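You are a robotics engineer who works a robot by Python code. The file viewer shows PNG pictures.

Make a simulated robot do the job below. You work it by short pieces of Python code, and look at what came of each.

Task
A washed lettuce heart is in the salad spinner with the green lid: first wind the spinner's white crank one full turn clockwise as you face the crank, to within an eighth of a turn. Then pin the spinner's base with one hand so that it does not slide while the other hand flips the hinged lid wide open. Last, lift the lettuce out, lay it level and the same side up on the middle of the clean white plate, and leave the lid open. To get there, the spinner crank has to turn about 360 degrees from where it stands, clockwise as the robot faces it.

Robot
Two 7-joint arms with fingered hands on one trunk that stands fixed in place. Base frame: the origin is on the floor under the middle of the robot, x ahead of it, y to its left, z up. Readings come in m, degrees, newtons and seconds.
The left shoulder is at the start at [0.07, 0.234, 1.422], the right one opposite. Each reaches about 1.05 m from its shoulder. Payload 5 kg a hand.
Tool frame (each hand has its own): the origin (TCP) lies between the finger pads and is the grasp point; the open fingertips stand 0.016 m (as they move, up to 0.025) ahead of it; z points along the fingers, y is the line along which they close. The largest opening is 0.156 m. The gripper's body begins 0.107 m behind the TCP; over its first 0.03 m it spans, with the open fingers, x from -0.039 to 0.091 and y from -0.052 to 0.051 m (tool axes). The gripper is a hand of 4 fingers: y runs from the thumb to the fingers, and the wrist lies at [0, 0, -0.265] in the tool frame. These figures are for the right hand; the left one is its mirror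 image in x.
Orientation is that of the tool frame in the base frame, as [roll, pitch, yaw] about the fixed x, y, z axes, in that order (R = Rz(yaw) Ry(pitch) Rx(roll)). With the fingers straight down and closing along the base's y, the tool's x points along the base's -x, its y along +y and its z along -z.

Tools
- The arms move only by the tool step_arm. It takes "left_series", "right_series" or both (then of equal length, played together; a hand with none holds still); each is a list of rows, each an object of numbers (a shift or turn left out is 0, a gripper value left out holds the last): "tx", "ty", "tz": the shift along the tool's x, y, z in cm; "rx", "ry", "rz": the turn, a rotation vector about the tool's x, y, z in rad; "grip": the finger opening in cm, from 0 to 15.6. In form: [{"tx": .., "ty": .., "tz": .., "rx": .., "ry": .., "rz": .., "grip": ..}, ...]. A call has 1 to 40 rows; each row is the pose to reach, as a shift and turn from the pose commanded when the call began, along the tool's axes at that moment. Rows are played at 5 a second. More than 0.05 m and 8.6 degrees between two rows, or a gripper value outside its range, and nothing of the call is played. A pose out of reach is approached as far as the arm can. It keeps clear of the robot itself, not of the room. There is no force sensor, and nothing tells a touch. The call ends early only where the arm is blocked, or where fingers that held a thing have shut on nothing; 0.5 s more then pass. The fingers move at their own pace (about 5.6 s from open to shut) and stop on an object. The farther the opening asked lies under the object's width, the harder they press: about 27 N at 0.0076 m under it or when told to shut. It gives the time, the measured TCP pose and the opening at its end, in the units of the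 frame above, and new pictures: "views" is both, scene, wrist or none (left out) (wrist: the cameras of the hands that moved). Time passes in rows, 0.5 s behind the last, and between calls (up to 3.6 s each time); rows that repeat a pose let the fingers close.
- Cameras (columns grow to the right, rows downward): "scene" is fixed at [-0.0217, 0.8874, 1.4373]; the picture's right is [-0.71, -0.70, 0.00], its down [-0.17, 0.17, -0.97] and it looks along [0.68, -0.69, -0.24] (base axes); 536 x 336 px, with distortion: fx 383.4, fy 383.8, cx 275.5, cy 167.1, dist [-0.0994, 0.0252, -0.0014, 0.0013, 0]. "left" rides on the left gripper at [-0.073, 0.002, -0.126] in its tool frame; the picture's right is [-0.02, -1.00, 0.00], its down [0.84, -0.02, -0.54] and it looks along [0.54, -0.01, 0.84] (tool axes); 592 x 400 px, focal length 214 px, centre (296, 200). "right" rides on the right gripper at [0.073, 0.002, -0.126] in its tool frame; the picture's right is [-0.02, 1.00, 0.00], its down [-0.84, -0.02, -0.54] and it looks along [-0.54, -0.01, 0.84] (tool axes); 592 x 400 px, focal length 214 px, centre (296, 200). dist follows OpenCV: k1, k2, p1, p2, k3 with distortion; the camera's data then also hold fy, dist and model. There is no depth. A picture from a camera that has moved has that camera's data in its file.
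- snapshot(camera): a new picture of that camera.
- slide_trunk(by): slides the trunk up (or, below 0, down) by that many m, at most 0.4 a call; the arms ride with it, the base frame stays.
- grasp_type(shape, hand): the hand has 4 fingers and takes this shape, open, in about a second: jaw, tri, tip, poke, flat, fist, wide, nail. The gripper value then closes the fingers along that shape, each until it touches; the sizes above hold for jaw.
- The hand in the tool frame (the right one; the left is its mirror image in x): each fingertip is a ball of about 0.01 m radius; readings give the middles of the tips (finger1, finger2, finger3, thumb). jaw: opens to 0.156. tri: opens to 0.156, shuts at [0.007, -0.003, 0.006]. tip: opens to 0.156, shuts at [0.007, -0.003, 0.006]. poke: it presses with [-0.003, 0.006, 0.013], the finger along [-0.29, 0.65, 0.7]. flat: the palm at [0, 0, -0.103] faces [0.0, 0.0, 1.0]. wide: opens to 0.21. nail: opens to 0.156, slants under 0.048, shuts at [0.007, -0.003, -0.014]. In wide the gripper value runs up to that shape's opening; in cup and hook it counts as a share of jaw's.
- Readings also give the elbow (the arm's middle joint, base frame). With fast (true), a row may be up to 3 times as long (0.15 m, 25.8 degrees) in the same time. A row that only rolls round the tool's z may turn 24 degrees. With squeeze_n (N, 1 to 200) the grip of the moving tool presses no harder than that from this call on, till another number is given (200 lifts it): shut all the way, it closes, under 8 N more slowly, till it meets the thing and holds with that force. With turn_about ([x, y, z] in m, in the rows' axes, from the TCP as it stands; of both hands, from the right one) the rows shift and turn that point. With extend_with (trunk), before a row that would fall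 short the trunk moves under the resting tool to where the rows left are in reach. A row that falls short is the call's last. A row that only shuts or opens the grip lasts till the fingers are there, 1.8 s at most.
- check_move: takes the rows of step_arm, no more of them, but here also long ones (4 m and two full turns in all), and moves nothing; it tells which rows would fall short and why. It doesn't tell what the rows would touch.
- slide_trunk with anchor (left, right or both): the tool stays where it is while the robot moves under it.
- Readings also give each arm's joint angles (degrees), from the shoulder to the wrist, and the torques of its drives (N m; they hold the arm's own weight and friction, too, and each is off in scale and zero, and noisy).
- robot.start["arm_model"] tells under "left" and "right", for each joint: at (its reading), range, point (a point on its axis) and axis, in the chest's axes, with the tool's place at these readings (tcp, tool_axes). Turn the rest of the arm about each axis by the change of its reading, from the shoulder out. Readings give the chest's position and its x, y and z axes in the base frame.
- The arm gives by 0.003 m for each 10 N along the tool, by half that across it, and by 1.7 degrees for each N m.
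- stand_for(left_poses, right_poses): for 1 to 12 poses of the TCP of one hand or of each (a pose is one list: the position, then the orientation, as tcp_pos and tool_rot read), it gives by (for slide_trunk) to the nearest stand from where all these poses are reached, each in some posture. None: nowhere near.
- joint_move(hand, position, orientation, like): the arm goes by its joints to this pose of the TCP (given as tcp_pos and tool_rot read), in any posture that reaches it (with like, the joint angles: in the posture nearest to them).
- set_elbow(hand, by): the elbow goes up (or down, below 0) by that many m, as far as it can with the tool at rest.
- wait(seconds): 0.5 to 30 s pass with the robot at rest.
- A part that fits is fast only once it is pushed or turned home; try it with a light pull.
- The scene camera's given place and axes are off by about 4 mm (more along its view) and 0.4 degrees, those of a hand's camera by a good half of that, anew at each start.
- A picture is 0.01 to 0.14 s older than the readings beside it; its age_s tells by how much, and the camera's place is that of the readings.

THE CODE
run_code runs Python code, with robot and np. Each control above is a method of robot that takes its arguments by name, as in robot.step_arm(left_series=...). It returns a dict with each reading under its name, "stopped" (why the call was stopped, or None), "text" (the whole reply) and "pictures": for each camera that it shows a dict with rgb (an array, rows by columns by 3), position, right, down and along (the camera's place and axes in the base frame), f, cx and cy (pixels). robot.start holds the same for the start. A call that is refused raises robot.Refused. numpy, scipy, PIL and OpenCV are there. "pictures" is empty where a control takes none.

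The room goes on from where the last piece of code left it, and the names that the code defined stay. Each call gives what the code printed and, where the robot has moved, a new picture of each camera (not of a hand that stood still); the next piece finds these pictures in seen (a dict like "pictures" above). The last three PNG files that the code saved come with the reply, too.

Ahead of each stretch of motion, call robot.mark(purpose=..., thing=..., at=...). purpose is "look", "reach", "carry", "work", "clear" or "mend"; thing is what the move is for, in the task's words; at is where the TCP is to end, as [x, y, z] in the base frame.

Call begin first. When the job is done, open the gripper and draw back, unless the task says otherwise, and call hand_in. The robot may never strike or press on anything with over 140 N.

Request:
begin()

```text
The code runs in /workdir/runs/start0.
time_s: 0.0
left_tcp_pos: [0.5042, 0.5412, 1.3775]
left_tool_rot: [179.9, 0.0, -179.9]
left_gripper_width: 0.1561
left_shape: jaw
left_fingertips: [[-0.0222, 0.0879, 0.006], [0.022, 0.0882, 0.0059], [0.022, -0.0885, 0.006], [-0.0225, -0.0886, 0.0059]]
left_joint angles: [6.6, 122.2, -7.3, 86.8, -58.1, 92.1, -96.5]
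left_joint torques: [12.99, 20.64, 12.12, -6.66, 1.27, 0.03, -0.13]
left_elbow: [0.0795, 0.534, 1.6106]
right_tcp_pos: [0.37, -0.0051, 1.481]
right_tool_rot: [-179.9, 0.1, -180.0]
right_gripper_width: 0.1559
right_shape: jaw
right_fingertips: [[0.0216, 0.0868, 0.007], [-0.0222, 0.0873, 0.0056], [-0.0215, -0.0873, 0.0057], [0.0221, -0.0871, 0.0061]]
right_joint angles: [118.7, 33.8, -65.8, 118.8, 132.8, -109.7, 8.1]
right_joint torques: [11.98, -0.85, 11.33, -6.82, -1.1, -0.06, -0.01]
right_elbow: [0.3315, -0.4009, 1.5815]
trunk travel left (down, up): [-0.808, 0.132]
chest position: [-0.0007, 0.0003, 1.4232]
chest axes: [[1.0, 0.0, -0.0001], [0.0, 1.0, -0.0002], [0.0001, 0.0002, 1.0]]
at 0 s; pictures: scene, right, left
```

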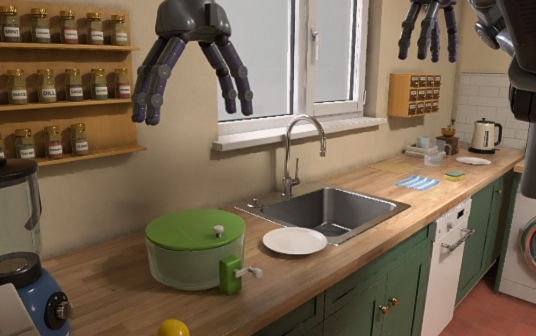

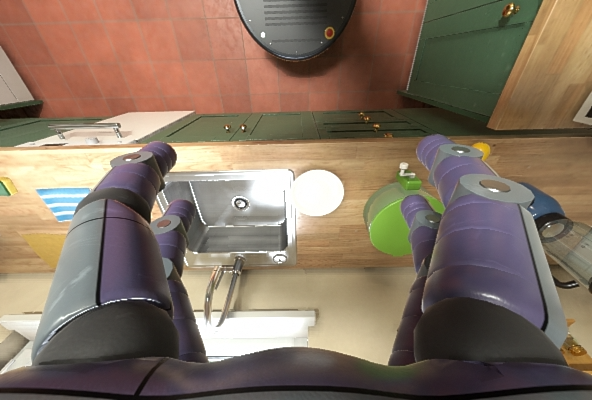

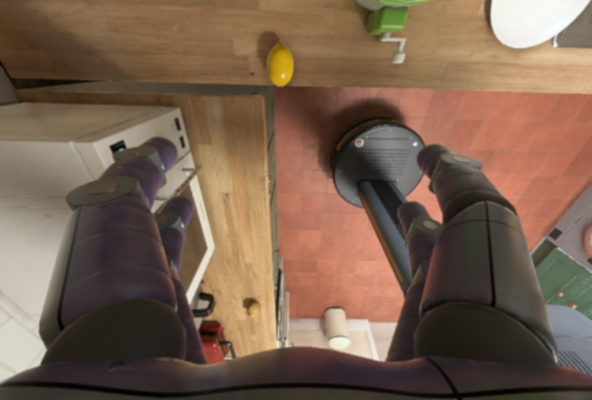

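```python
import json, cv2
from PIL import Image
s=robot.start
for k,v in s.items():
    if k not in('pictures','text'): print(k,v)
for c,p in s['pictures'].items():
    print(c,{k:v for k,v in p.items() if k!='rgb'})
def crop(p,box,scale,name):
    im=Image.fromarray(p['rgb'] if isinstance(p,dict) else p).crop(box)
    im=im.resize((int(im.width*scale),int(im.height*scale)),Image.BICUBIC); im.save(name)
P0=s['pictures']
crop(P0['scene'],(130,190,340,310),5,'a.png')
crop(P0['right'],(280,140,460,280),6,'b.png')
crop(P0['left'],(330,0,592,100),4,'c.png')
```

```text
stopped None
time_s 0.0
left_tcp_pos [0.5042, 0.5412, 1.3775]
left_tool_rot [179.9, 0.0, -179.9]
left_gripper_width 0.1561
left_shape jaw
left_fingertips [[-0.0222, 0.0879, 0.006], [0.022, 0.0882, 0.0059], [0.022, -0.0885, 0.006], [-0.0225, -0.0886, 0.0059]]
left_joint angles [6.6, 122.2, -7.3, 86.8, -58.1, 92.1, -96.5]
left_joint torques [12.99, 20.64, 12.12, -6.66, 1.27, 0.03, -0.13]
left_elbow [0.0795, 0.534, 1.6106]
right_tcp_pos [0.37, -0.0051, 1.481]
right_tool_rot [-179.9, 0.1, -180.0]
right_gripper_width 0.1559
right_shape jaw
right_fingertips [[0.0216, 0.0868, 0.007], [-0.0222, 0.0873, 0.0056], [-0.0215, -0.0873, 0.0057], [0.0221, -0.0871, 0.0061]]
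right_joint angles [118.7, 33.8, -65.8, 118.8, 132.8, -109.7, 8.1]
right_joint torques [11.98, -0.85, 11.33, -6.82, -1.1, -0.06, -0.01]
right_elbow [0.3315, -0.4009, 1.5815]
trunk travel left (down, up) [-0.808, 0.132]
chest position [-0.0007, 0.0003, 1.4232]
chest axes [[1.0, 0.0, -0.0001], [0.0, 1.0, -0.0002], [0.0001, 0.0002, 1.0]]
arm_model {'left': {'at': [6.59, 122.24, -7.26, 86.84, -58.05, 92.11, -96.54], 'range': [[-66.0, 170.0], [-23.0, 147.0], [-147.0, 147.0], [2.0, 144.0], [-164.0, 164.0], [-115.0, 115.0], [-172.0, 172.0]], 'point': [[0.0698, 0.1567, 0.0001], [0.0698, 0.2333, 0.0001], [0.0634, 0.3225, 0.056], [0.081, 0.5327, 0.1867], [0.2115, 0.5757, 0.209], [0.5045, 0.5411, 0.2197], [0.5045, 0.5411, 0.1647]], 'axis': [[0.0, -1.0, -0.0002], [0.9934, 0.0, 0.1149], [0.0613, -0.8457, -0.5301], [-0.0291, 0.5294, -0.8479], [-0.9928, -0.114, -0.037], [-0.1141, 0.9935, 0.0001], [-0.0002, -0.0001, 1.0]], 'slides': [False, False, False, False, False, False, False], 'tcp': [0.5046, 0.5411, -0.0449], 'tool_axes': [[-1.0, -0.0001, -0.0002], [-0.0001, 1.0, 0.0001], [0.0002, 0.0001, -1.0]]}, 'right': {'at': [118.67, 33.83, -65.76, 118.77, 132.83, -109.71, 8.13], 'range': [[-66.0, 170.0], [-23.0, 147.0], [-147.0, 147.0], [2.0, 144.0], [-164.0, 164.0], [-115.0, 115.0], [-172.0, 172.0]], 'point': [[0.0698, -0.1572, 0.0001], [0.0698, -0.2338, 0.0], [0.1467, -0.2925, 0.0421], [0.3341, -0.4046, 0.1599], [0.341, -0.2827, 0.2266], [0.3699, -0.0053, 0.3236], [0.3699, -0.0053, 0.2686]], 'axis': [[0.0, -1.0, -0.0002], [0.4799, 0.0002, -0.8773], [0.7288, -0.5568, 0.3986], [-0.6381, -0.3412, 0.6902], [-0.1331, 0.9319, 0.3375], [0.99, 0.1414, 0.0002], [0.0001, 0.0003, -1.0]], 'slides': [False, False, False, False, False, False, False], 'tcp': [0.3699, -0.0052, 0.059], 'tool_axes': [[-1.0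, 0.0001, -0.0001], [0.0001, 1.0, 0.0003], [0.0001, 0.0003, -1.0]]}}
scene {'position': array([-0.0217,  0.8874,  1.4373]), 'right': array([-0.711 , -0.7032,  0.    ]), 'down': array([-0.1704,  0.1724, -0.9702]), 'along': array([ 0.6822, -0.6898, -0.2424]), 'f': 383.4, 'cx': 275.5, 'cy': 167.1, 'fy': 383.8, 'dist': array([-0.0994,  0.0252, -0.0014,  0.0013,  0.    ]), 'model': 'radial', 'age_s': 0.042}
right {'position': array([ 0.2971, -0.003 ,  1.6074]), 'right': array([2.430e-02, 9.997e-01, 2.000e-04]), 'down': array([ 0.8377, -0.0204,  0.5458]), 'along': array([ 0.5457, -0.013 , -0.8379]), 'f': 214.5, 'cx': 296.0, 'cy': 200.0, 'age_s': 0.048}
left {'position': array([0.5779, 0.5432, 1.5024]), 'right': array([ 0.0244, -0.9997,  0.0011]), 'down': array([-0.8389, -0.0198,  0.5439]), 'along': array([-0.5437, -0.0142, -0.8391]), 'f': 214.5, 'cx': 296.0, 'cy': 200.0, 'age_s': 0.047}
at 0 s; pictures: a.png, b.png, c.png
```

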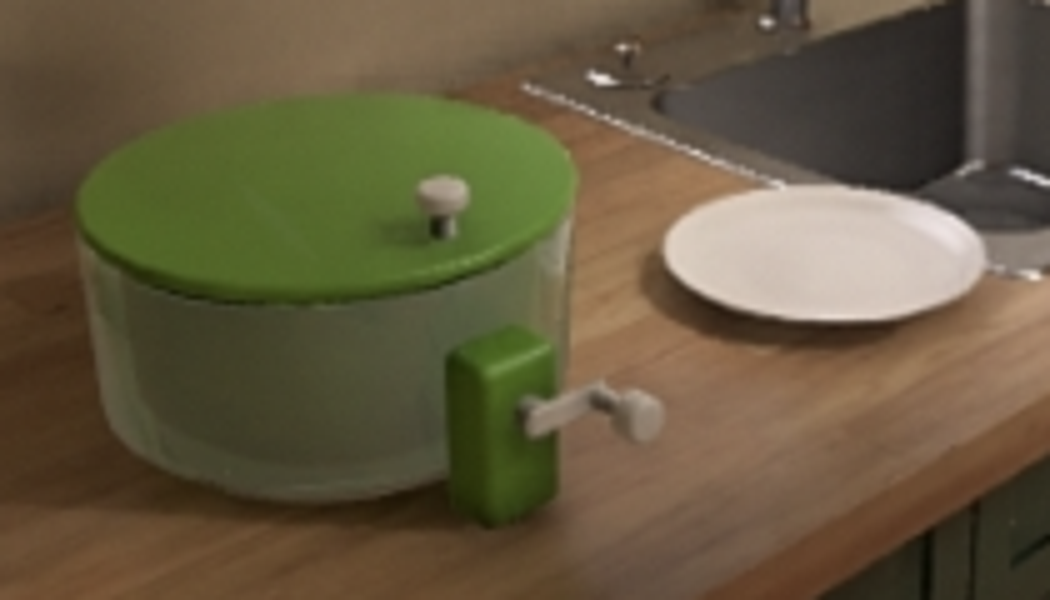

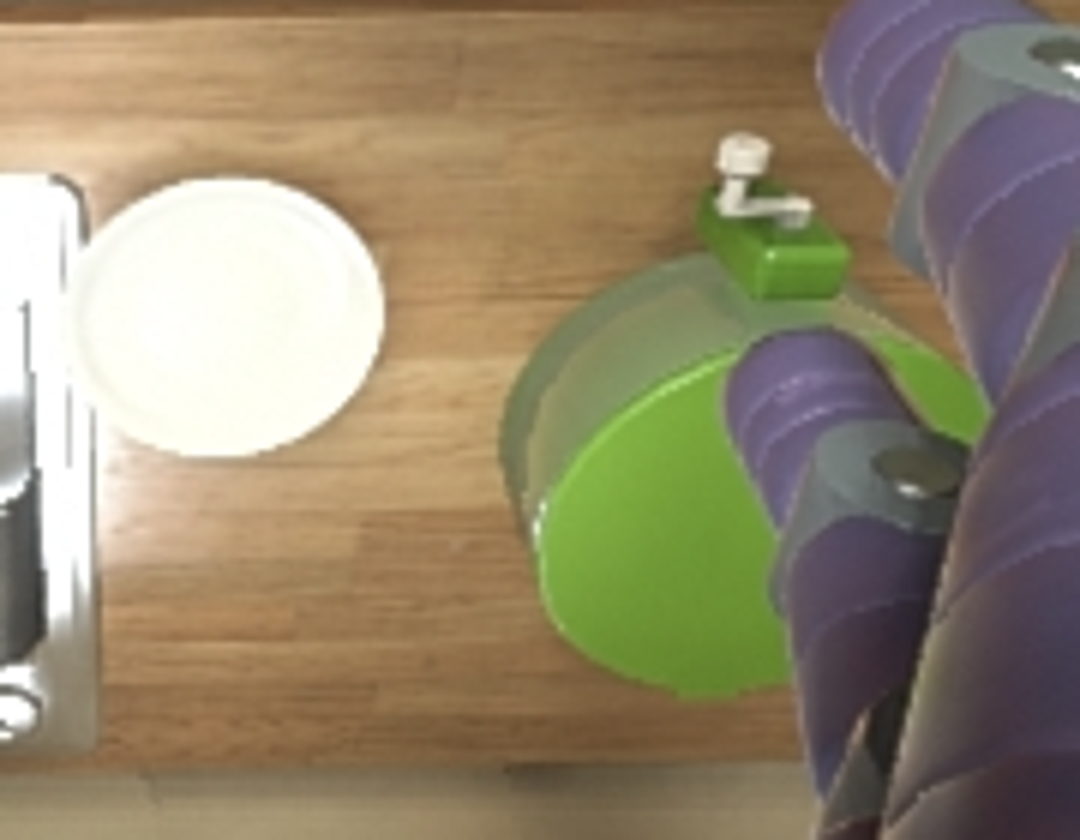

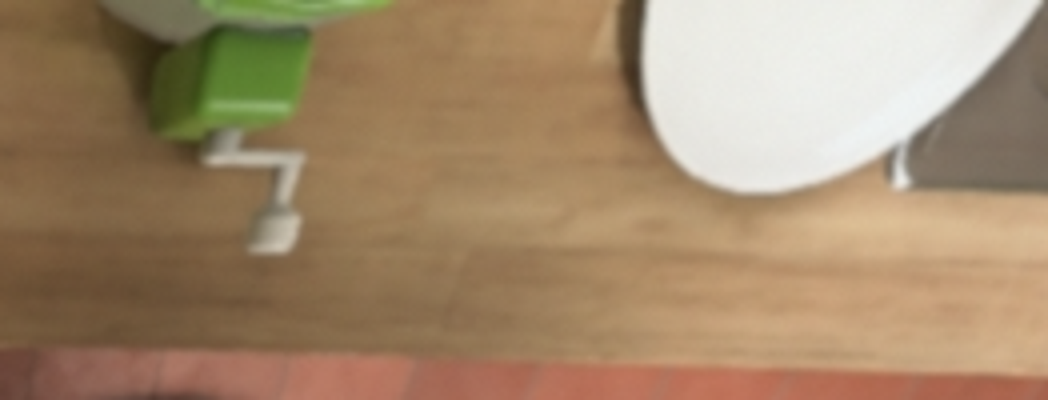

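```python
from scipy.spatial.transform import Rotation as Rot, Slerp
from scipy.optimize import least_squares
np.set_printoptions(precision=4,suppress=True)
def K_(p): return np.array([[p['f'],0,p['cx']],[0,p.get('fy',p['f']),p['cy']],[0,0,1.]])
def ray(p,u,v):
    if 'dist' in p:
        x,y=cv2.undistortPoints(np.array([[[u,v]]],float),K_(p),np.array(p['dist'],float))[0,0]
    else: x,y=(u-p['cx'])/p['f'],(v-p['cy'])/p['f']
    d=x*np.array(p['right'])+y*np.array(p['down'])+np.array(p['along'])
    return np.array(p['position'],float),d/np.linalg.norm(d)
def proj(p,X):
    X=np.atleast_2d(X)-p['position']
    c=np.stack([X@p['right'],X@p['down'],X@p['along']],1)
    return cv2.projectPoints(c,np.zeros(3),np.zeros(3),K_(p),np.array(p.get('dist',np.zeros(5)),float))[0][:,0]
def tri(obs):
    A=np.zeros((3,3));b=np.zeros(3)
    for p,u,v in obs:
        o,d=ray(p,u,v);M=np.eye(3)-np.outer(d,d);A+=M;b+=M@o
    X=np.linalg.solve(A,b)
    return X,[np.round(proj(p,X)[0]-[u,v],1) for p,u,v in obs]
def onz(p,u,v,z):
    o,d=ray(p,u,v);return o+d*(z-o[2])/d[2]
def avg(cam,n=8):
    ps=[robot.snapshot(camera=cam)['pictures'][cam] for _ in range(n)]
    p=dict(ps[-1]);p['rgb']=np.mean([q['rgb'].astype(float) for q in ps],0).round().astype(np.uint8);return p
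S,Rr,L=P0['scene'],P0['right'],P0['left']
a=lambda x,y:(S,130+x/5-.5,190+y/5-.5)
b=lambda x,y:(Rr,280+x/6-.5,140+y/6-.5)
c=lambda x,y:(L,330+x/4-.5,y/4-.5)
print('crank knob',tri([a(637,416),b(744,155),c(274,231)]))
print('hub',tri([a(535,420),b(797,208),c(218,156)]))
print('elbow',tri([a(598,397),b(732,205),c(292,161)]))
print('lemon',tri([(S,173,332),(Rr,482,149),(L,280,64)]))
print('plate', tri([a(825,253),b(226,316)]))
```

```text
crank knob (array([0.5884, 0.3337, 0.9714]), [array([ 0.1, -0.2]), array([-0.3,  0.4]), array([-0.7,  0.6])])
hub (array([0.6195, 0.3705, 0.9717]), [array([ 0.3, -0.3]), array([-0.2,  0.1]), array([-0.7, -0. ])])
elbow (array([0.6172, 0.3337, 0.9714]), [array([-0.1, -0.5]), array([-0.5,  0.1]), array([-1.1,  0.7])])
lemon (array([0.561 , 0.5812, 0.9467]), [array([0.6, 1.2]), array([-2.5,  3.9]), array([-1.6,  5.6])])
plate (array([0.7072, 0.0656, 0.929 ]), [array([0.2, 0.1]), array([0.1, 0.2])])
at 0 s; pictures: none, as the robot has not moved
```

```python
S=avg('scene');Rr=avg('right');L=avg('left')
def crop(p,box,scale,name,pts=None,lines=None,gamma=1):
    a=p['rgb']
    if gamma!=1: a=(255*(a/255.)**gamma).astype(np.uint8)
    im=Image.fromarray(a).crop(box)
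    im=np.array(im.resize((int(im.width*scale),int(im.height*scale)),Image.LANCZOS))
    f=lambda X:((proj(p,X)+.5-np.array(box[:2]))*scale)
    if pts is not None:
        for q in f(np.array(pts)): cv2.circle(im,(int(q[0]),int(q[1])),3,(255,0,0),-1)
    if lines is not None:
        for l in lines: cv2.polylines(im,[f(np.array(l)).astype(np.int32)],False,(255,0,255),1)
    Image.fromarray(im).save(name)
crop(S,(135,195,275,305),8,'a.png',gamma=.8)
crop(Rr,(355,155,455,265),9,'b.png')
crop(L,(345,0,445,75),10,'c.png')
```

```text
at 0 s; pictures: a.png, b.png, c.png
```

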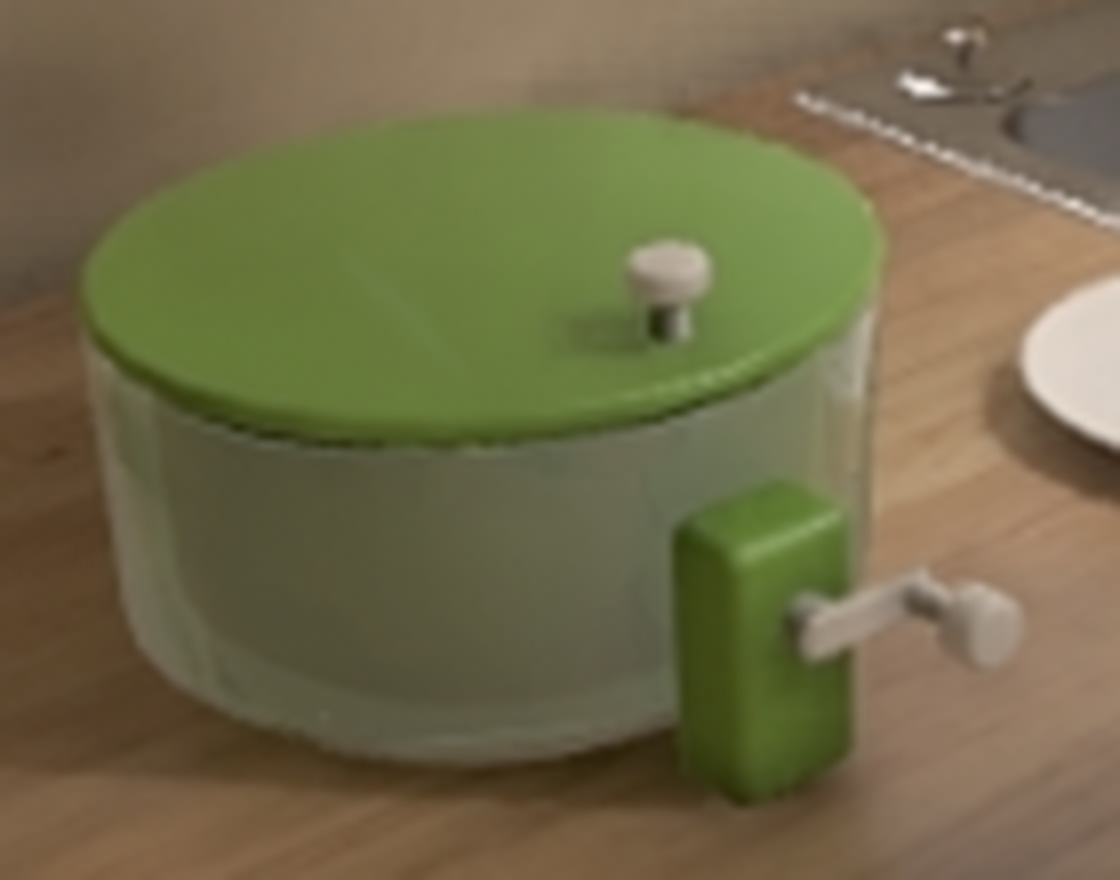

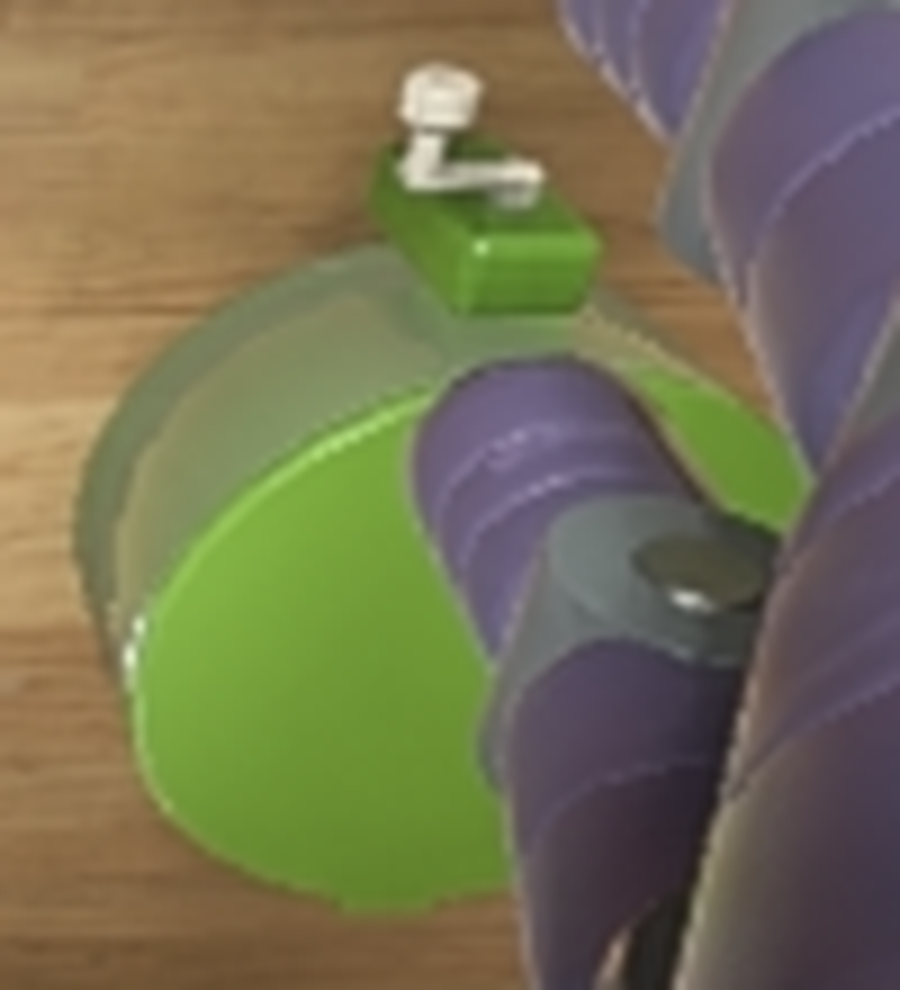

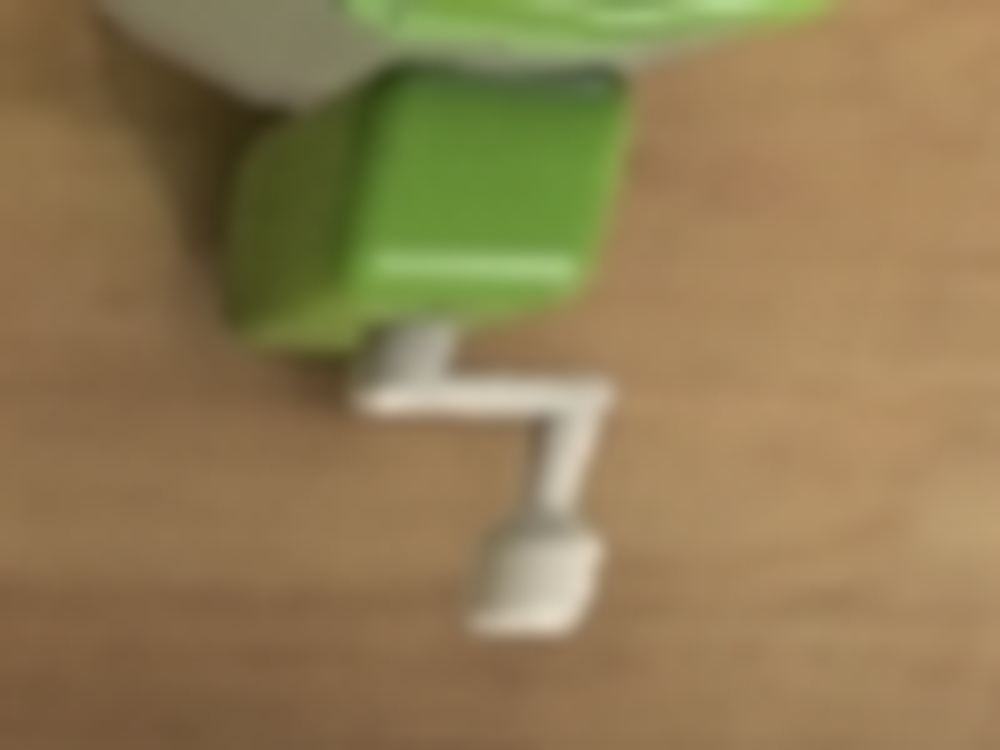

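```python
a=lambda x,y:(S,135+x/8-.5,195+y/8-.5)
b=lambda x,y:(Rr,355+x/9-.5,155+y/9-.5)
c=lambda x,y:(L,345+x/10-.5,y/10-.5)
def circ(c,r,n=360): 
    t=np.linspace(0,2*np.pi,n);return np.stack([c[0]+r*np.cos(t),c[1]+r*np.sin(t),0*t+c[2]],1)
def fitc(obs,x0):
    def res(x):
        return [np.linalg.norm(onz(p,u,v,x[2])[:2]-x[:2])-x[3] for p,u,v in obs]
    r=least_squares(res,x0);return r.x,np.round(r.fun,4)
lid=[a(82,285),a(130,215),a(250,152),a(400,117),a(550,107),a(700,122),a(820,165),a(880,225),a(820,322),a(700,385),a(450,425),a(250,405),a(130,350),
 b(135,700),b(160,610),b(240,505),b(330,440),b(410,400),b(170,810),b(250,873),b(320,895),b(480,890),b(700,385),b(780,450)]
xl,r=fitc(lid,[.78,.37,1.03,.12]);print(xl,r)
bot=[a(135,650),a(220,712),a(330,752),a(450,768),a(560,757),a(660,728),b(75,530),b(100,440),b(180,345),b(280,275),b(370,245)]
xb,r=fitc(bot,[.78,.37,.9,.12]);print(xb,r)
print('knob',tri([a(982,624),b(440,97),c(540,578)]))
print('knob face',tri([a(995,628),c(520,622)]))
print('hub',tri([a(818,632),b(522,178),c(398,397)]))
print('elbow',tri([a(915,594),b(420,172),c(578,398)]))
print('box top front left',tri([a(742,555),b(592,240),c(365,272)]))
print('box top front right',tri([a(838,512),b(480,245),c(580,275)]))
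print('box bottom front left',tri([a(745,803),c(232,335)]))
print('box bottom front right',tri([a(852,748),b(380,152)]))
for z in (xl[2],):
    k=onz(*a(668,335),z);print('lid knob base',k)
o,d=ray(*a(668,262)); t=(k[0]-o[0])/d[0]; print(o+d*t, 85/8/383*(t*d@S['along']))
crop(S,(250,215,340,265),10,'a.png')
crop(Rr,(285,160,355,225),12,'b.png')
crop(L,(480,0,592,60),9,'c.png')
```

```text
[0.7878 0.3688 1.0448 0.1304] [ 0.0001  0.0004  0.0033  0.004   0.0025 -0.001  -0.0038 -0.0012 -0.0008
  0.0042  0.0039  0.     -0.0037 -0.0008 -0.0006  0.0004  0.0008  0.0021
 -0.0014 -0.0008 -0.0005 -0.0025  0.0008 -0.0057]
[0.7915 0.3707 0.9245 0.121 ] [ 0.0021 -0.0039 -0.0018  0.0025  0.0022 -0.0001  0.0018 -0.0004 -0.003
 -0.0002  0.0008]
knob (array([0.5881, 0.333 , 0.9718]), [array([ 0.1, -0.2]), array([-0.4,  0.4]), array([-0.8,  0.7])])
knob face (array([0.5817, 0.3339, 0.9729]), [array([-0.,  0.]), array([0.1, 0. ])])
hub (array([0.6188, 0.3703, 0.9726]), [array([ 0.4, -0.5]), array([-0.2, -0.1]), array([-0.8, -0.3])])
elbow (array([0.618 , 0.3335, 0.9707]), [array([ 0. , -0.3]), array([-0.4,  0.3]), array([-0.9,  0.8])])
box top front left (array([0.6333, 0.3878, 0.9976]), [array([-0.1,  0.1]), array([-0.2,  0.4]), array([-0.3,  0.9])])
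box top front right (array([0.6344, 0.3487, 0.9973]), [array([ 0.3, -0. ]), array([-0.2,  0.4]), array([-0.7,  0.5])])
box bottom front left (array([0.6332, 0.3891, 0.9148]), [array([ 0.4, -0.1]), array([-0.4, -0.3])])
box bottom front right (array([0.6357, 0.3463, 0.9141]), [array([-0.1, -0.1]), array([-0. , -0.1])])
lid knob base [0.6894 0.3697 1.0448]
[0.6894 0.3685 1.0686] 0.02586706782874023
at 0 s; pictures: a.png, b.png, c.png
```

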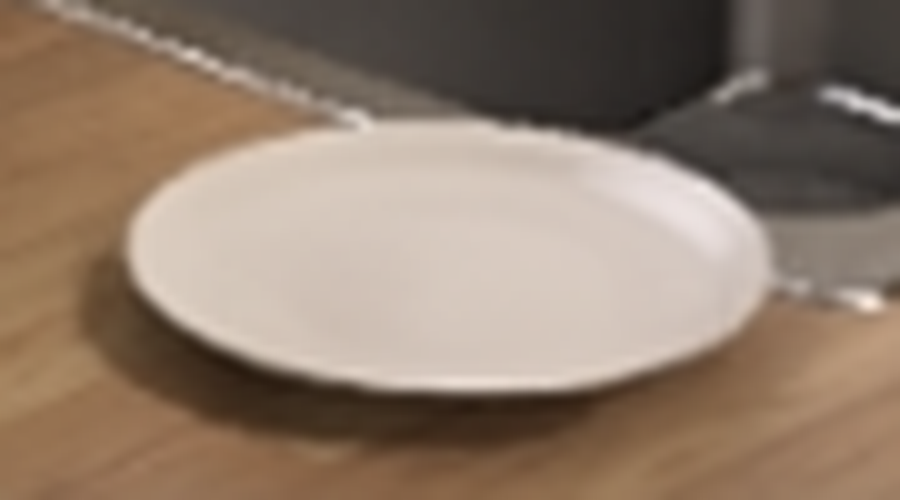

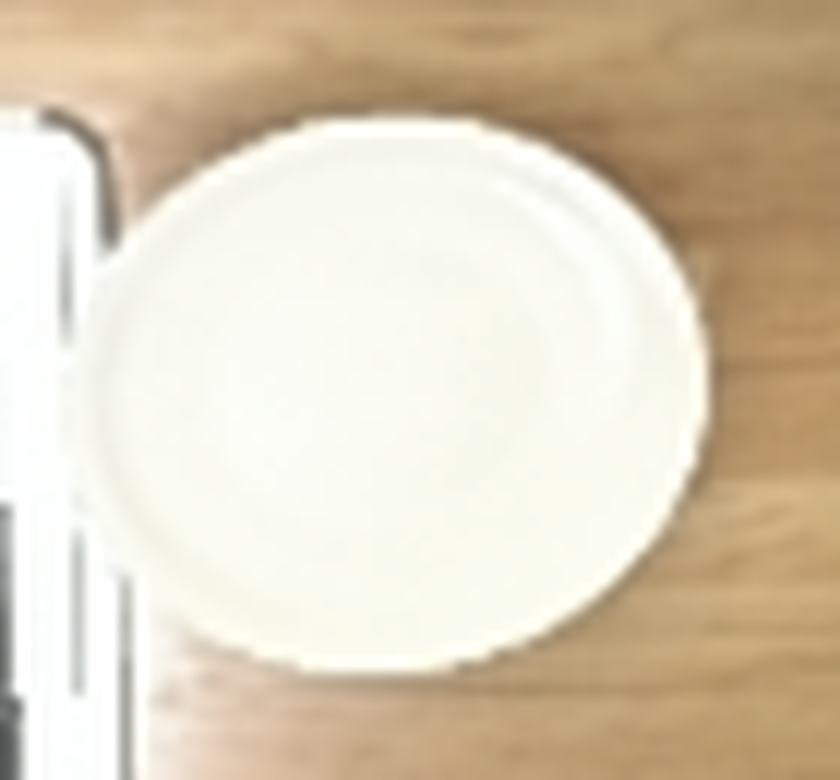

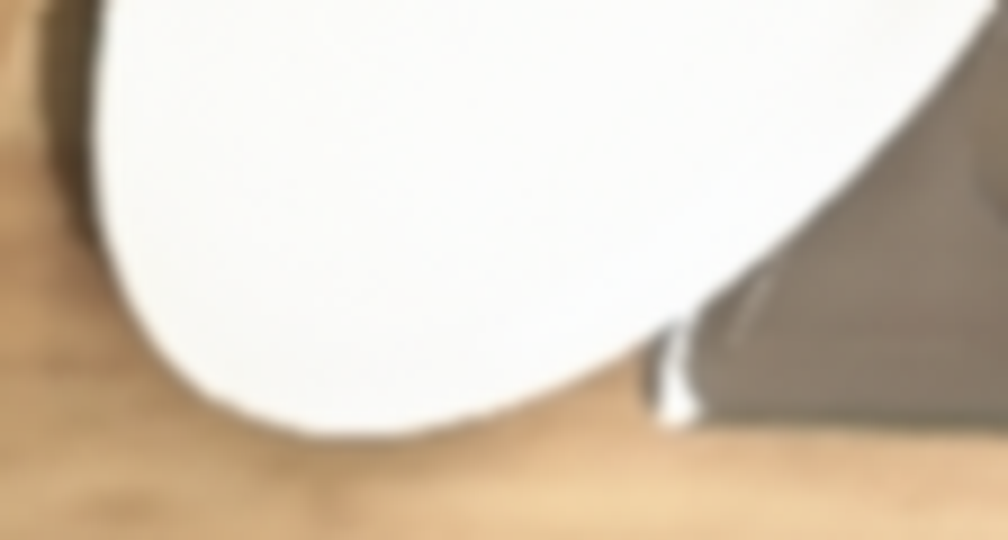

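```python
a=lambda x,y:(S,250+x/10-.5,215+y/10-.5)
b=lambda x,y:(Rr,285+x/12-.5,160+y/12-.5)
c=lambda x,y:(L,480+x/9-.5,y/9-.5)
pl=[a(127,250),a(180,180),a(300,132),a(420,120),a(600,145),a(720,195),a(772,265),a(720,340),a(600,383),a(480,392),a(330,378),a(200,330),
b(400,113),b(550,145),b(670,240),b(712,385),b(670,520),b(540,640),b(380,676),b(220,645),b(130,235),b(260,140),
c(103,10),c(93,150),c(130,310),c(220,405),c(360,438),c(520,402),c(640,343),c(800,228),c(930,90)]
xp,r=fitc(pl,[.71,.066,.93,.09]);print(xp,r)
print('sink corner',tri([b(95,125),c(660,415)]))
# counter front edge
for z in(.905,.91,.915,.92):
    print(z,onz(S,330,284,z),onz(Rr,350,139,z),onz(L,400,88,z))
crop(S,(0,0,300,336),3.3,'a.png',gamma=.8)
crop(Rr,(280,110,592,400),3.3,'b.png')
crop(S,(236,0,536,336),3.3,'c.png',gamma=.8)
```

```text
[0.713  0.0618 0.9299 0.1004] [-0.0006 -0.0022  0.0002  0.     -0.0044 -0.0026  0.0009  0.0025  0.0024
 -0.0002 -0.0017 -0.0037  0.0003  0.0005  0.0016  0.0013  0.0017  0.0037
  0.0018  0.0009 -0.0019 -0.0001 -0.0011 -0.0016 -0.0014 -0.0011 -0.0004
  0.0001  0.0008  0.0024  0.002 ]
sink corner (array([ 0.6196, -0.0235,  0.9198]), [array([-0.1,  0.2]), array([-0.4,  0.3])])
0.905 [0.4968 0.1623 0.905 ] [0.5189 0.1699 0.905 ] [0.528  0.2832 0.905 ]
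0.91 [0.4919 0.1691 0.91  ] [0.5173 0.1687 0.91  ] [0.5284 0.2854 0.91  ]
0.915 [0.4871 0.176  0.915 ] [0.5157 0.1675 0.915 ] [0.5288 0.2875 0.915 ]
0.92 [0.4822 0.1828 0.92  ] [0.5142 0.1662 0.92  ] [0.5292 0.2897 0.92  ]
at 0 s; pictures: a.png, b.png, c.png
```

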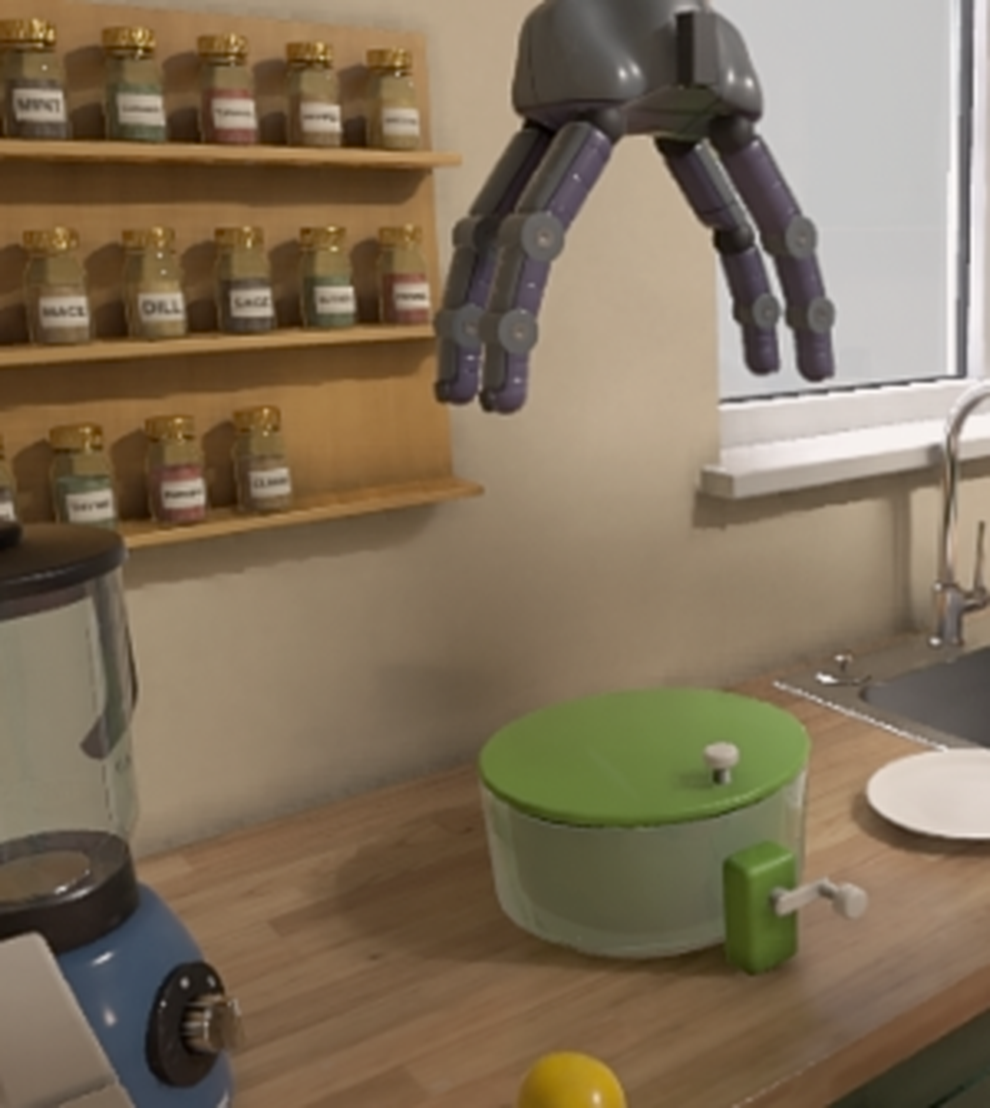

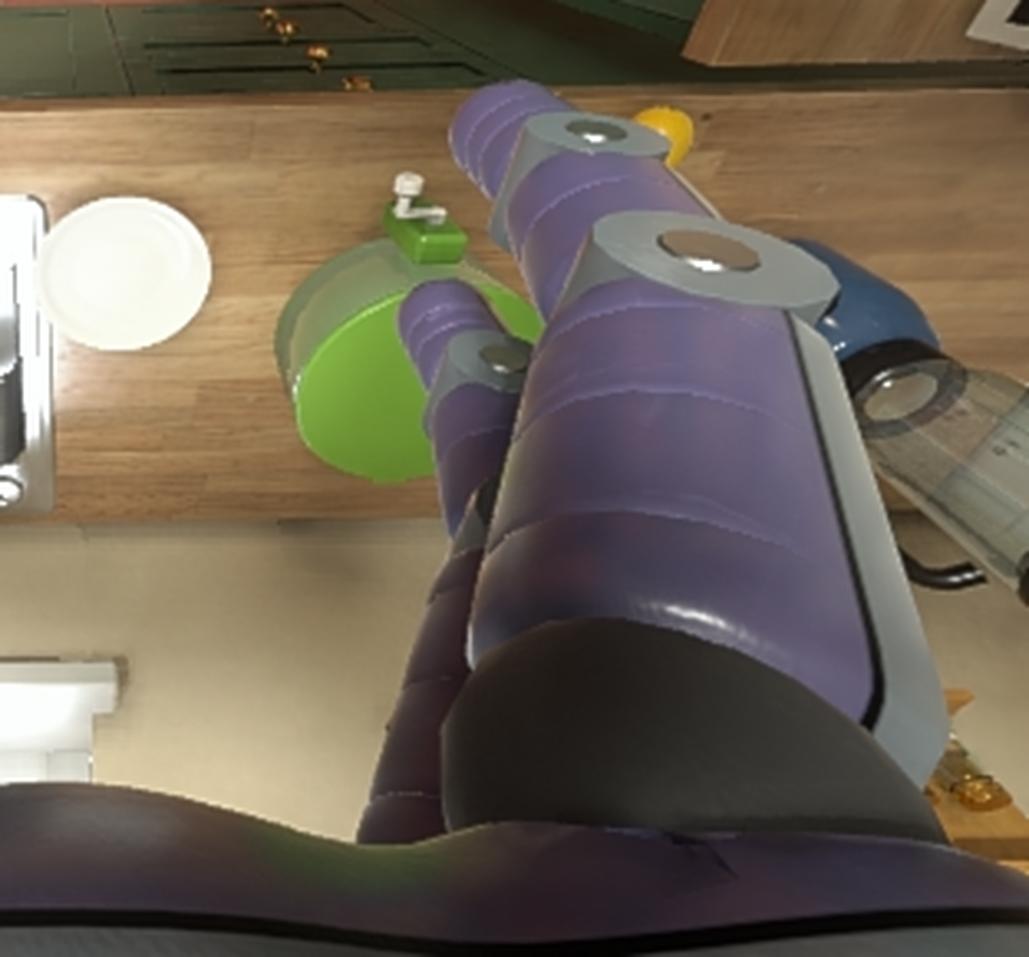

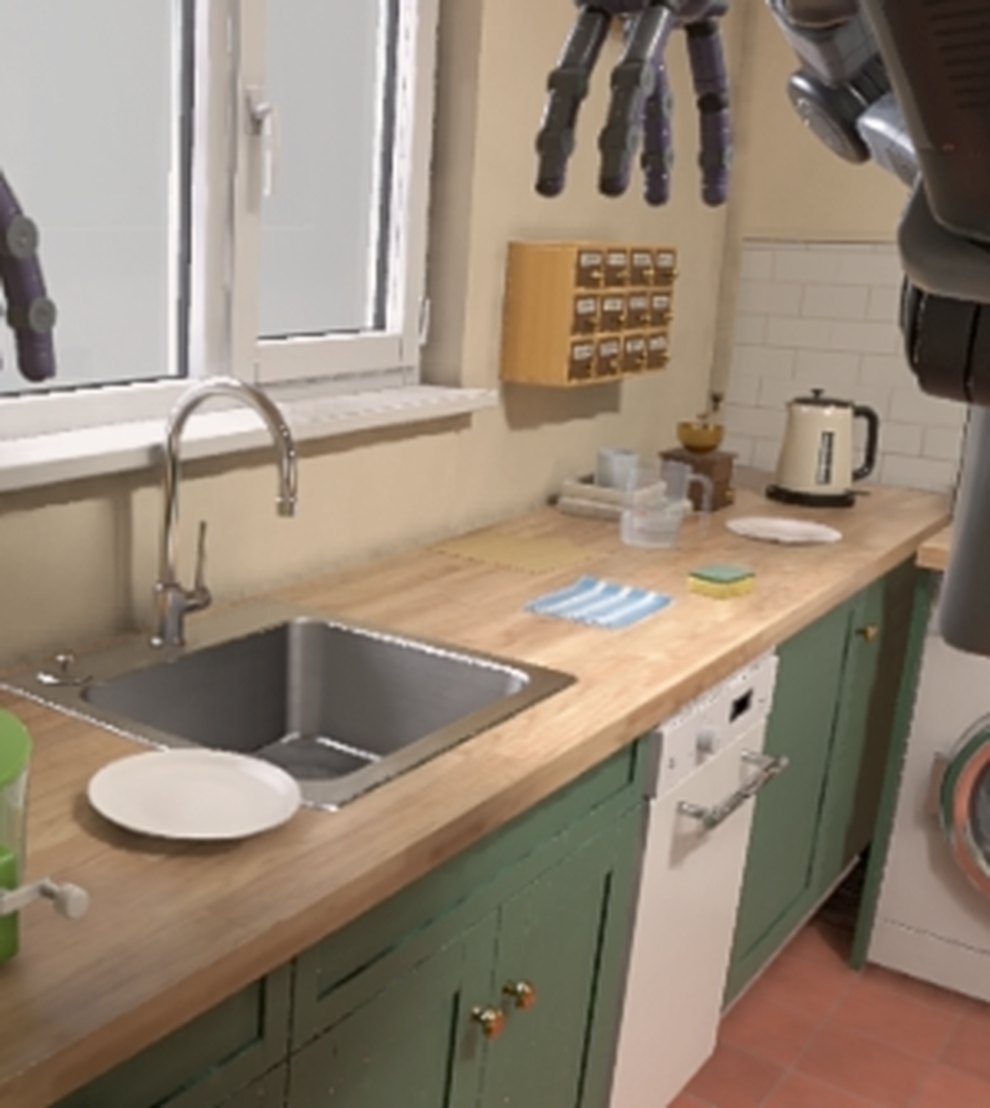

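```python
AM=robot.start['arm_model']
def fk(side,q,cz=1.4232,pts=False):
    m=AM[side];R=np.eye(3);t=np.zeros(3);P=[]
    for i in range(7):
        p=np.array(m['point'][i]);ax=np.array(m['axis'][i]);ax/=np.linalg.norm(ax)
        P.append(R@p+t)
        Ri=Rot.from_rotvec(ax*np.radians(q[i]-m['at'][i])).as_matrix()
        t=t+R@(p-Ri@p);R=R@Ri
    off=np.array([0,0,cz])
    pos=R@np.array(m['tcp'])+t+off;Rt=R@np.array(m['tool_axes']).T
    return (pos,Rt,np.array(P)+off) if pts else (pos,Rt)
def ik(side,pos,Rt,q0,cz=1.4232,w=1e-4):
    rg=np.array(AM[side]['range'])
    def res(q):
        p,R=fk(side,q,cz)
        return np.r_[(p-pos)*3,Rot.from_matrix(R@Rt.T).as_rotvec(),w*(q-q0)]
    r=least_squares(res,np.clip(q0,rg[:,0]+1.1,rg[:,1]-1.1),bounds=(rg[:,0]+1,rg[:,1]-1))
    return r.x,np.linalg.norm(r.fun[:6])
def E(rpy): return Rot.from_euler('xyz',rpy,degrees=True).as_matrix()
def rpy(R): return Rot.from_matrix(R).as_euler('xyz',degrees=True)
def tool(pitch,yaw=0,roll=0):
    # z forward pitched down; roll 0: tool y = base +y, tool x down/back
    R0=np.array([[0,0,1],[0,1,0],[-1,0,0.]])
    return E([0,0,yaw])@E([0,pitch,0])@R0@E([0,0,roll])
def rows(p0,R0,poses):
    out=[]
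    for P in poses:
        d=R0.T@(np.array(P[0])-p0)*100;rv=Rot.from_matrix(R0.T@P[1]).as_rotvec()
        r=dict(tx=d[0],ty=d[1],tz=d[2],rx=rv[0],ry=rv[1],rz=rv[2])
        if len(P)>2 and P[2] is not None:r['grip']=P[2]
        out.append({k:float(v) for k,v in r.items()})
    return out
cmd={h:(np.array(s[h+'_tcp_pos']),E(s[h+'_tool_rot'])) for h in('left','right')}
rng=np.random.default_rng(0)
for side in('right','left'):
  for roll in(0,180):
    for cz in(1.4232,1.3):
        q,e=ik(side,np.array([.588,.369,.972]),tool(25,0,roll),np.array(s[side+'_joint angles']),cz)
        print(side,roll,cz,q.round(),round(e,4),fk(side,q,cz,True)[2][3])
for roll in(0,179,-179):
    print(roll,robot.check_move(right_series=rows(*cmd['right'],[([.45,.2,1.25],tool(55,0,roll/2)),([.53,.333,1.0],tool(25,0,roll)),([.588,.405,.972],tool(25,0,roll)),([.588,.369,.936],tool(25,0,roll)),([.645,.369,.988],tool(25,0,roll))]))['text'])
print('wall',onz(S,100,243,.912),onz(Rr,360,268,.912))
print('shelf end',tri([(S,146,148),(Rr,280+972/3.3,110+692/3.3)]))
print('spout',tri([(S,322,155),(Rr,209,322)]))
```

```text
right 0 1.4232 [  41.  -22. -102.   53.  -19.  -77.   15.] 0.0744 [ 0.2717 -0.0723  1.183 ]
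right 0 1.3 [  54.  -22. -101.   66.   -7.  -88.   10.] 0.0336 [ 0.3208 -0.0722  1.1118]
right 180 1.4232 [  41.  -22. -102.   53.  -19.  -77. -165.] 0.0745 [ 0.272  -0.0723  1.1833]
right 180 1.3 [  54.  -22. -101.   66.   -6.  -88. -169.] 0.0338 [ 0.3215 -0.0723  1.1127]
left 0 1.4232 [ -33.   25.   16.  112. -139.   20. -103.] 0.0002 [-0.0736  0.3875  1.14  ]
left 0 1.3 [ -15.  107.  -36.  127.  -42.  -41. -131.] 0.0002 [0.1175 0.5745 1.377 ]
left 180 1.4232 [-34.  33.  -2. 115. -24. -19. -34.] 0.0001 [-0.0679  0.426   1.1616]
left 180 1.3 [  7. 100. -55. 127. -40. -38.  40.] 0.0002 [0.0839 0.5838 1.3397]
0 right hand would fall short: row 2, 3, 4, 5 (row 2: the arm would meet the robot's body; short by 0.049 m and 5.0 degrees; no clear posture reaches the last pose from here; it does with the tool turned by [9.0, 21.0, 19.0] degrees about the base axes; with extend_with the robot looks for a place from which the rows are in reach)
right fingertips at the last pose, as now bent (base frame): [[0.64, 0.457, 0.966], [0.659, 0.457, 1.006], [0.659, 0.283, 1.005], [0.64, 0.283, 0.965]]
179 right hand would fall short: row 2, 3, 4, 5 (row 2: the arm would meet the robot's body; short by 0.04 m and 13.0 degrees; no clear posture reaches the last pose from here; it does with the tool turned by [6.0, 0.0, 14.0] degrees about the base axes; with extend_with the robot looks for a place from which the rows are in reach)
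right fingertips at the last pose, as now bent (base frame): [[0.66, 0.283, 1.007], [0.641, 0.283, 0.967], [0.64, 0.457, 0.964], [0.658, 0.457, 1.004]]
-179 right hand would fall short: row 2, 3, 4, 5 (row 2: the arm would meet the robot's body; short by 0.16 m and 53.0 degrees; no clear posture reaches the last pose from here; it does with the tool turned by [6.0, 0.0, 14.0] degrees about the base axes; with extend_with the robot looks for a place from which the rows are in reach)
right fingertips at the last pose, as now bent (base frame): [[0.658, 0.283, 1.004], [0.64, 0.284, 0.964], [0.641, 0.458, 0.967], [0.66, 0.457, 1.007]]
wall [1.1512 0.5005 0.912 ] [1.1533 0.2886 0.912 ]
shelf end (array([0.7304, 0.534 , 1.3317]), [array([ -8.6, -22.9]), array([-23.6, -25.8])])
spout (array([ 0.9535, -0.3124,  1.1761]), [array([ -9.5, -17.4]), array([  0. , -26.9])])
at 0 s; pictures: scene
```

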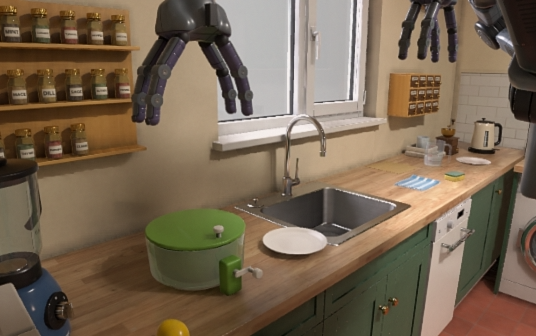

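```python
robot.mark(purpose='reach',thing='spinner crank',at=[.594,.33,.998])
r=robot.grasp_type(shape='poke',hand='left');print(r['text'])
S1=avg('scene',4)
crop(S1,(110,0,280,140),6,'a.png',gamma=.7)
```

```text
time_s: 1.6
left_tcp_pos: [0.5042, 0.5412, 1.3776]
left_tool_rot: [179.9, 0.0, -179.9]
left_gripper_width: 0.0
left_shape: poke
left_fingertips: [[-0.0224, 0.0147, -0.0375], [0.0216, 0.0094, -0.0376], [0.0218, -0.0093, -0.0371], [-0.0012, -0.0021, 0.0055]]
left_joint angles: [6.6, 122.3, -7.2, 86.8, -58.0, 92.1, -96.5]
left_joint torques: [13.26, 20.93, 11.85, -7.11, 1.22, 0.04, -0.05]
left_elbow: [0.0795, 0.534, 1.6106]
right_tcp_pos: [0.37, -0.0051, 1.481]
right_tool_rot: [-179.9, 0.1, -180.0]
right_gripper_width: 0.1559
right_shape: jaw
right_fingertips: [[0.0216, 0.0868, 0.007], [-0.0222, 0.0873, 0.0056], [-0.0215, -0.0873, 0.0057], [0.0221, -0.0871, 0.0061]]
right_joint angles: [118.7, 33.8, -65.8, 118.8, 132.8, -109.7, 8.1]
right_joint torques: [12.03, -1.0, 11.26, -6.72, -1.08, -0.07, 0.01]
right_elbow: [0.3315, -0.4009, 1.5815]
trunk travel left (down, up): [-0.808, 0.132]
chest position: [-0.0007, 0.0002, 1.4232]
chest axes: [[1.0, 0.0, -0.0001], [0.0, 1.0, -0.0002], [0.0001, 0.0002, 1.0]]
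at 2 s; pictures: scene, left, a.png
```

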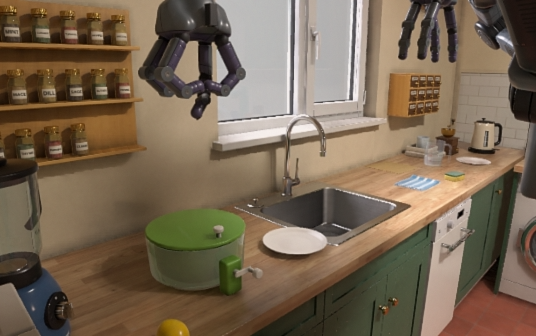

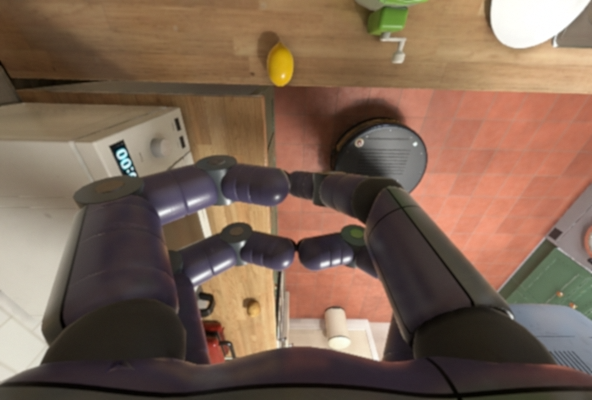

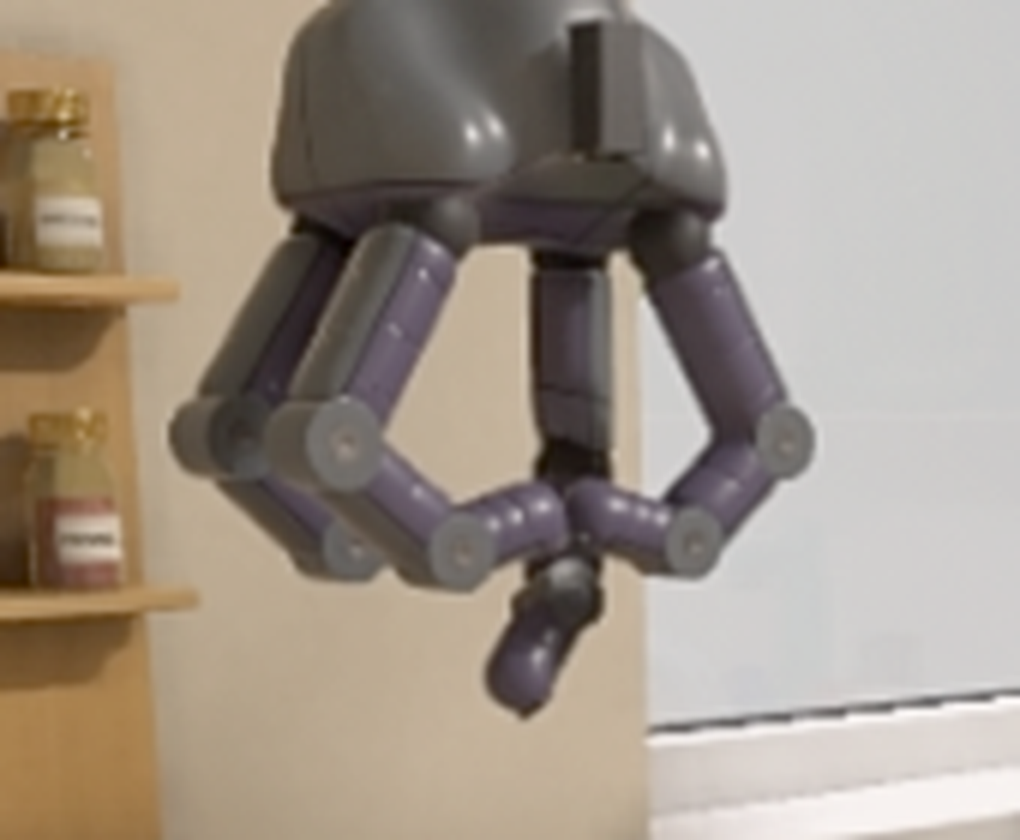

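```python
L1=avg('left',4)
crop(L1,(40,130,560,400),2.2,'b.png',gamma=.6)
crop(L,(40,130,560,400),2.2,'c.png',gamma=.6)
crop(S,(110,0,280,140),6,'a.png',gamma=.7)
```

```text
at 2 s; pictures: b.png, c.png, a.png
```

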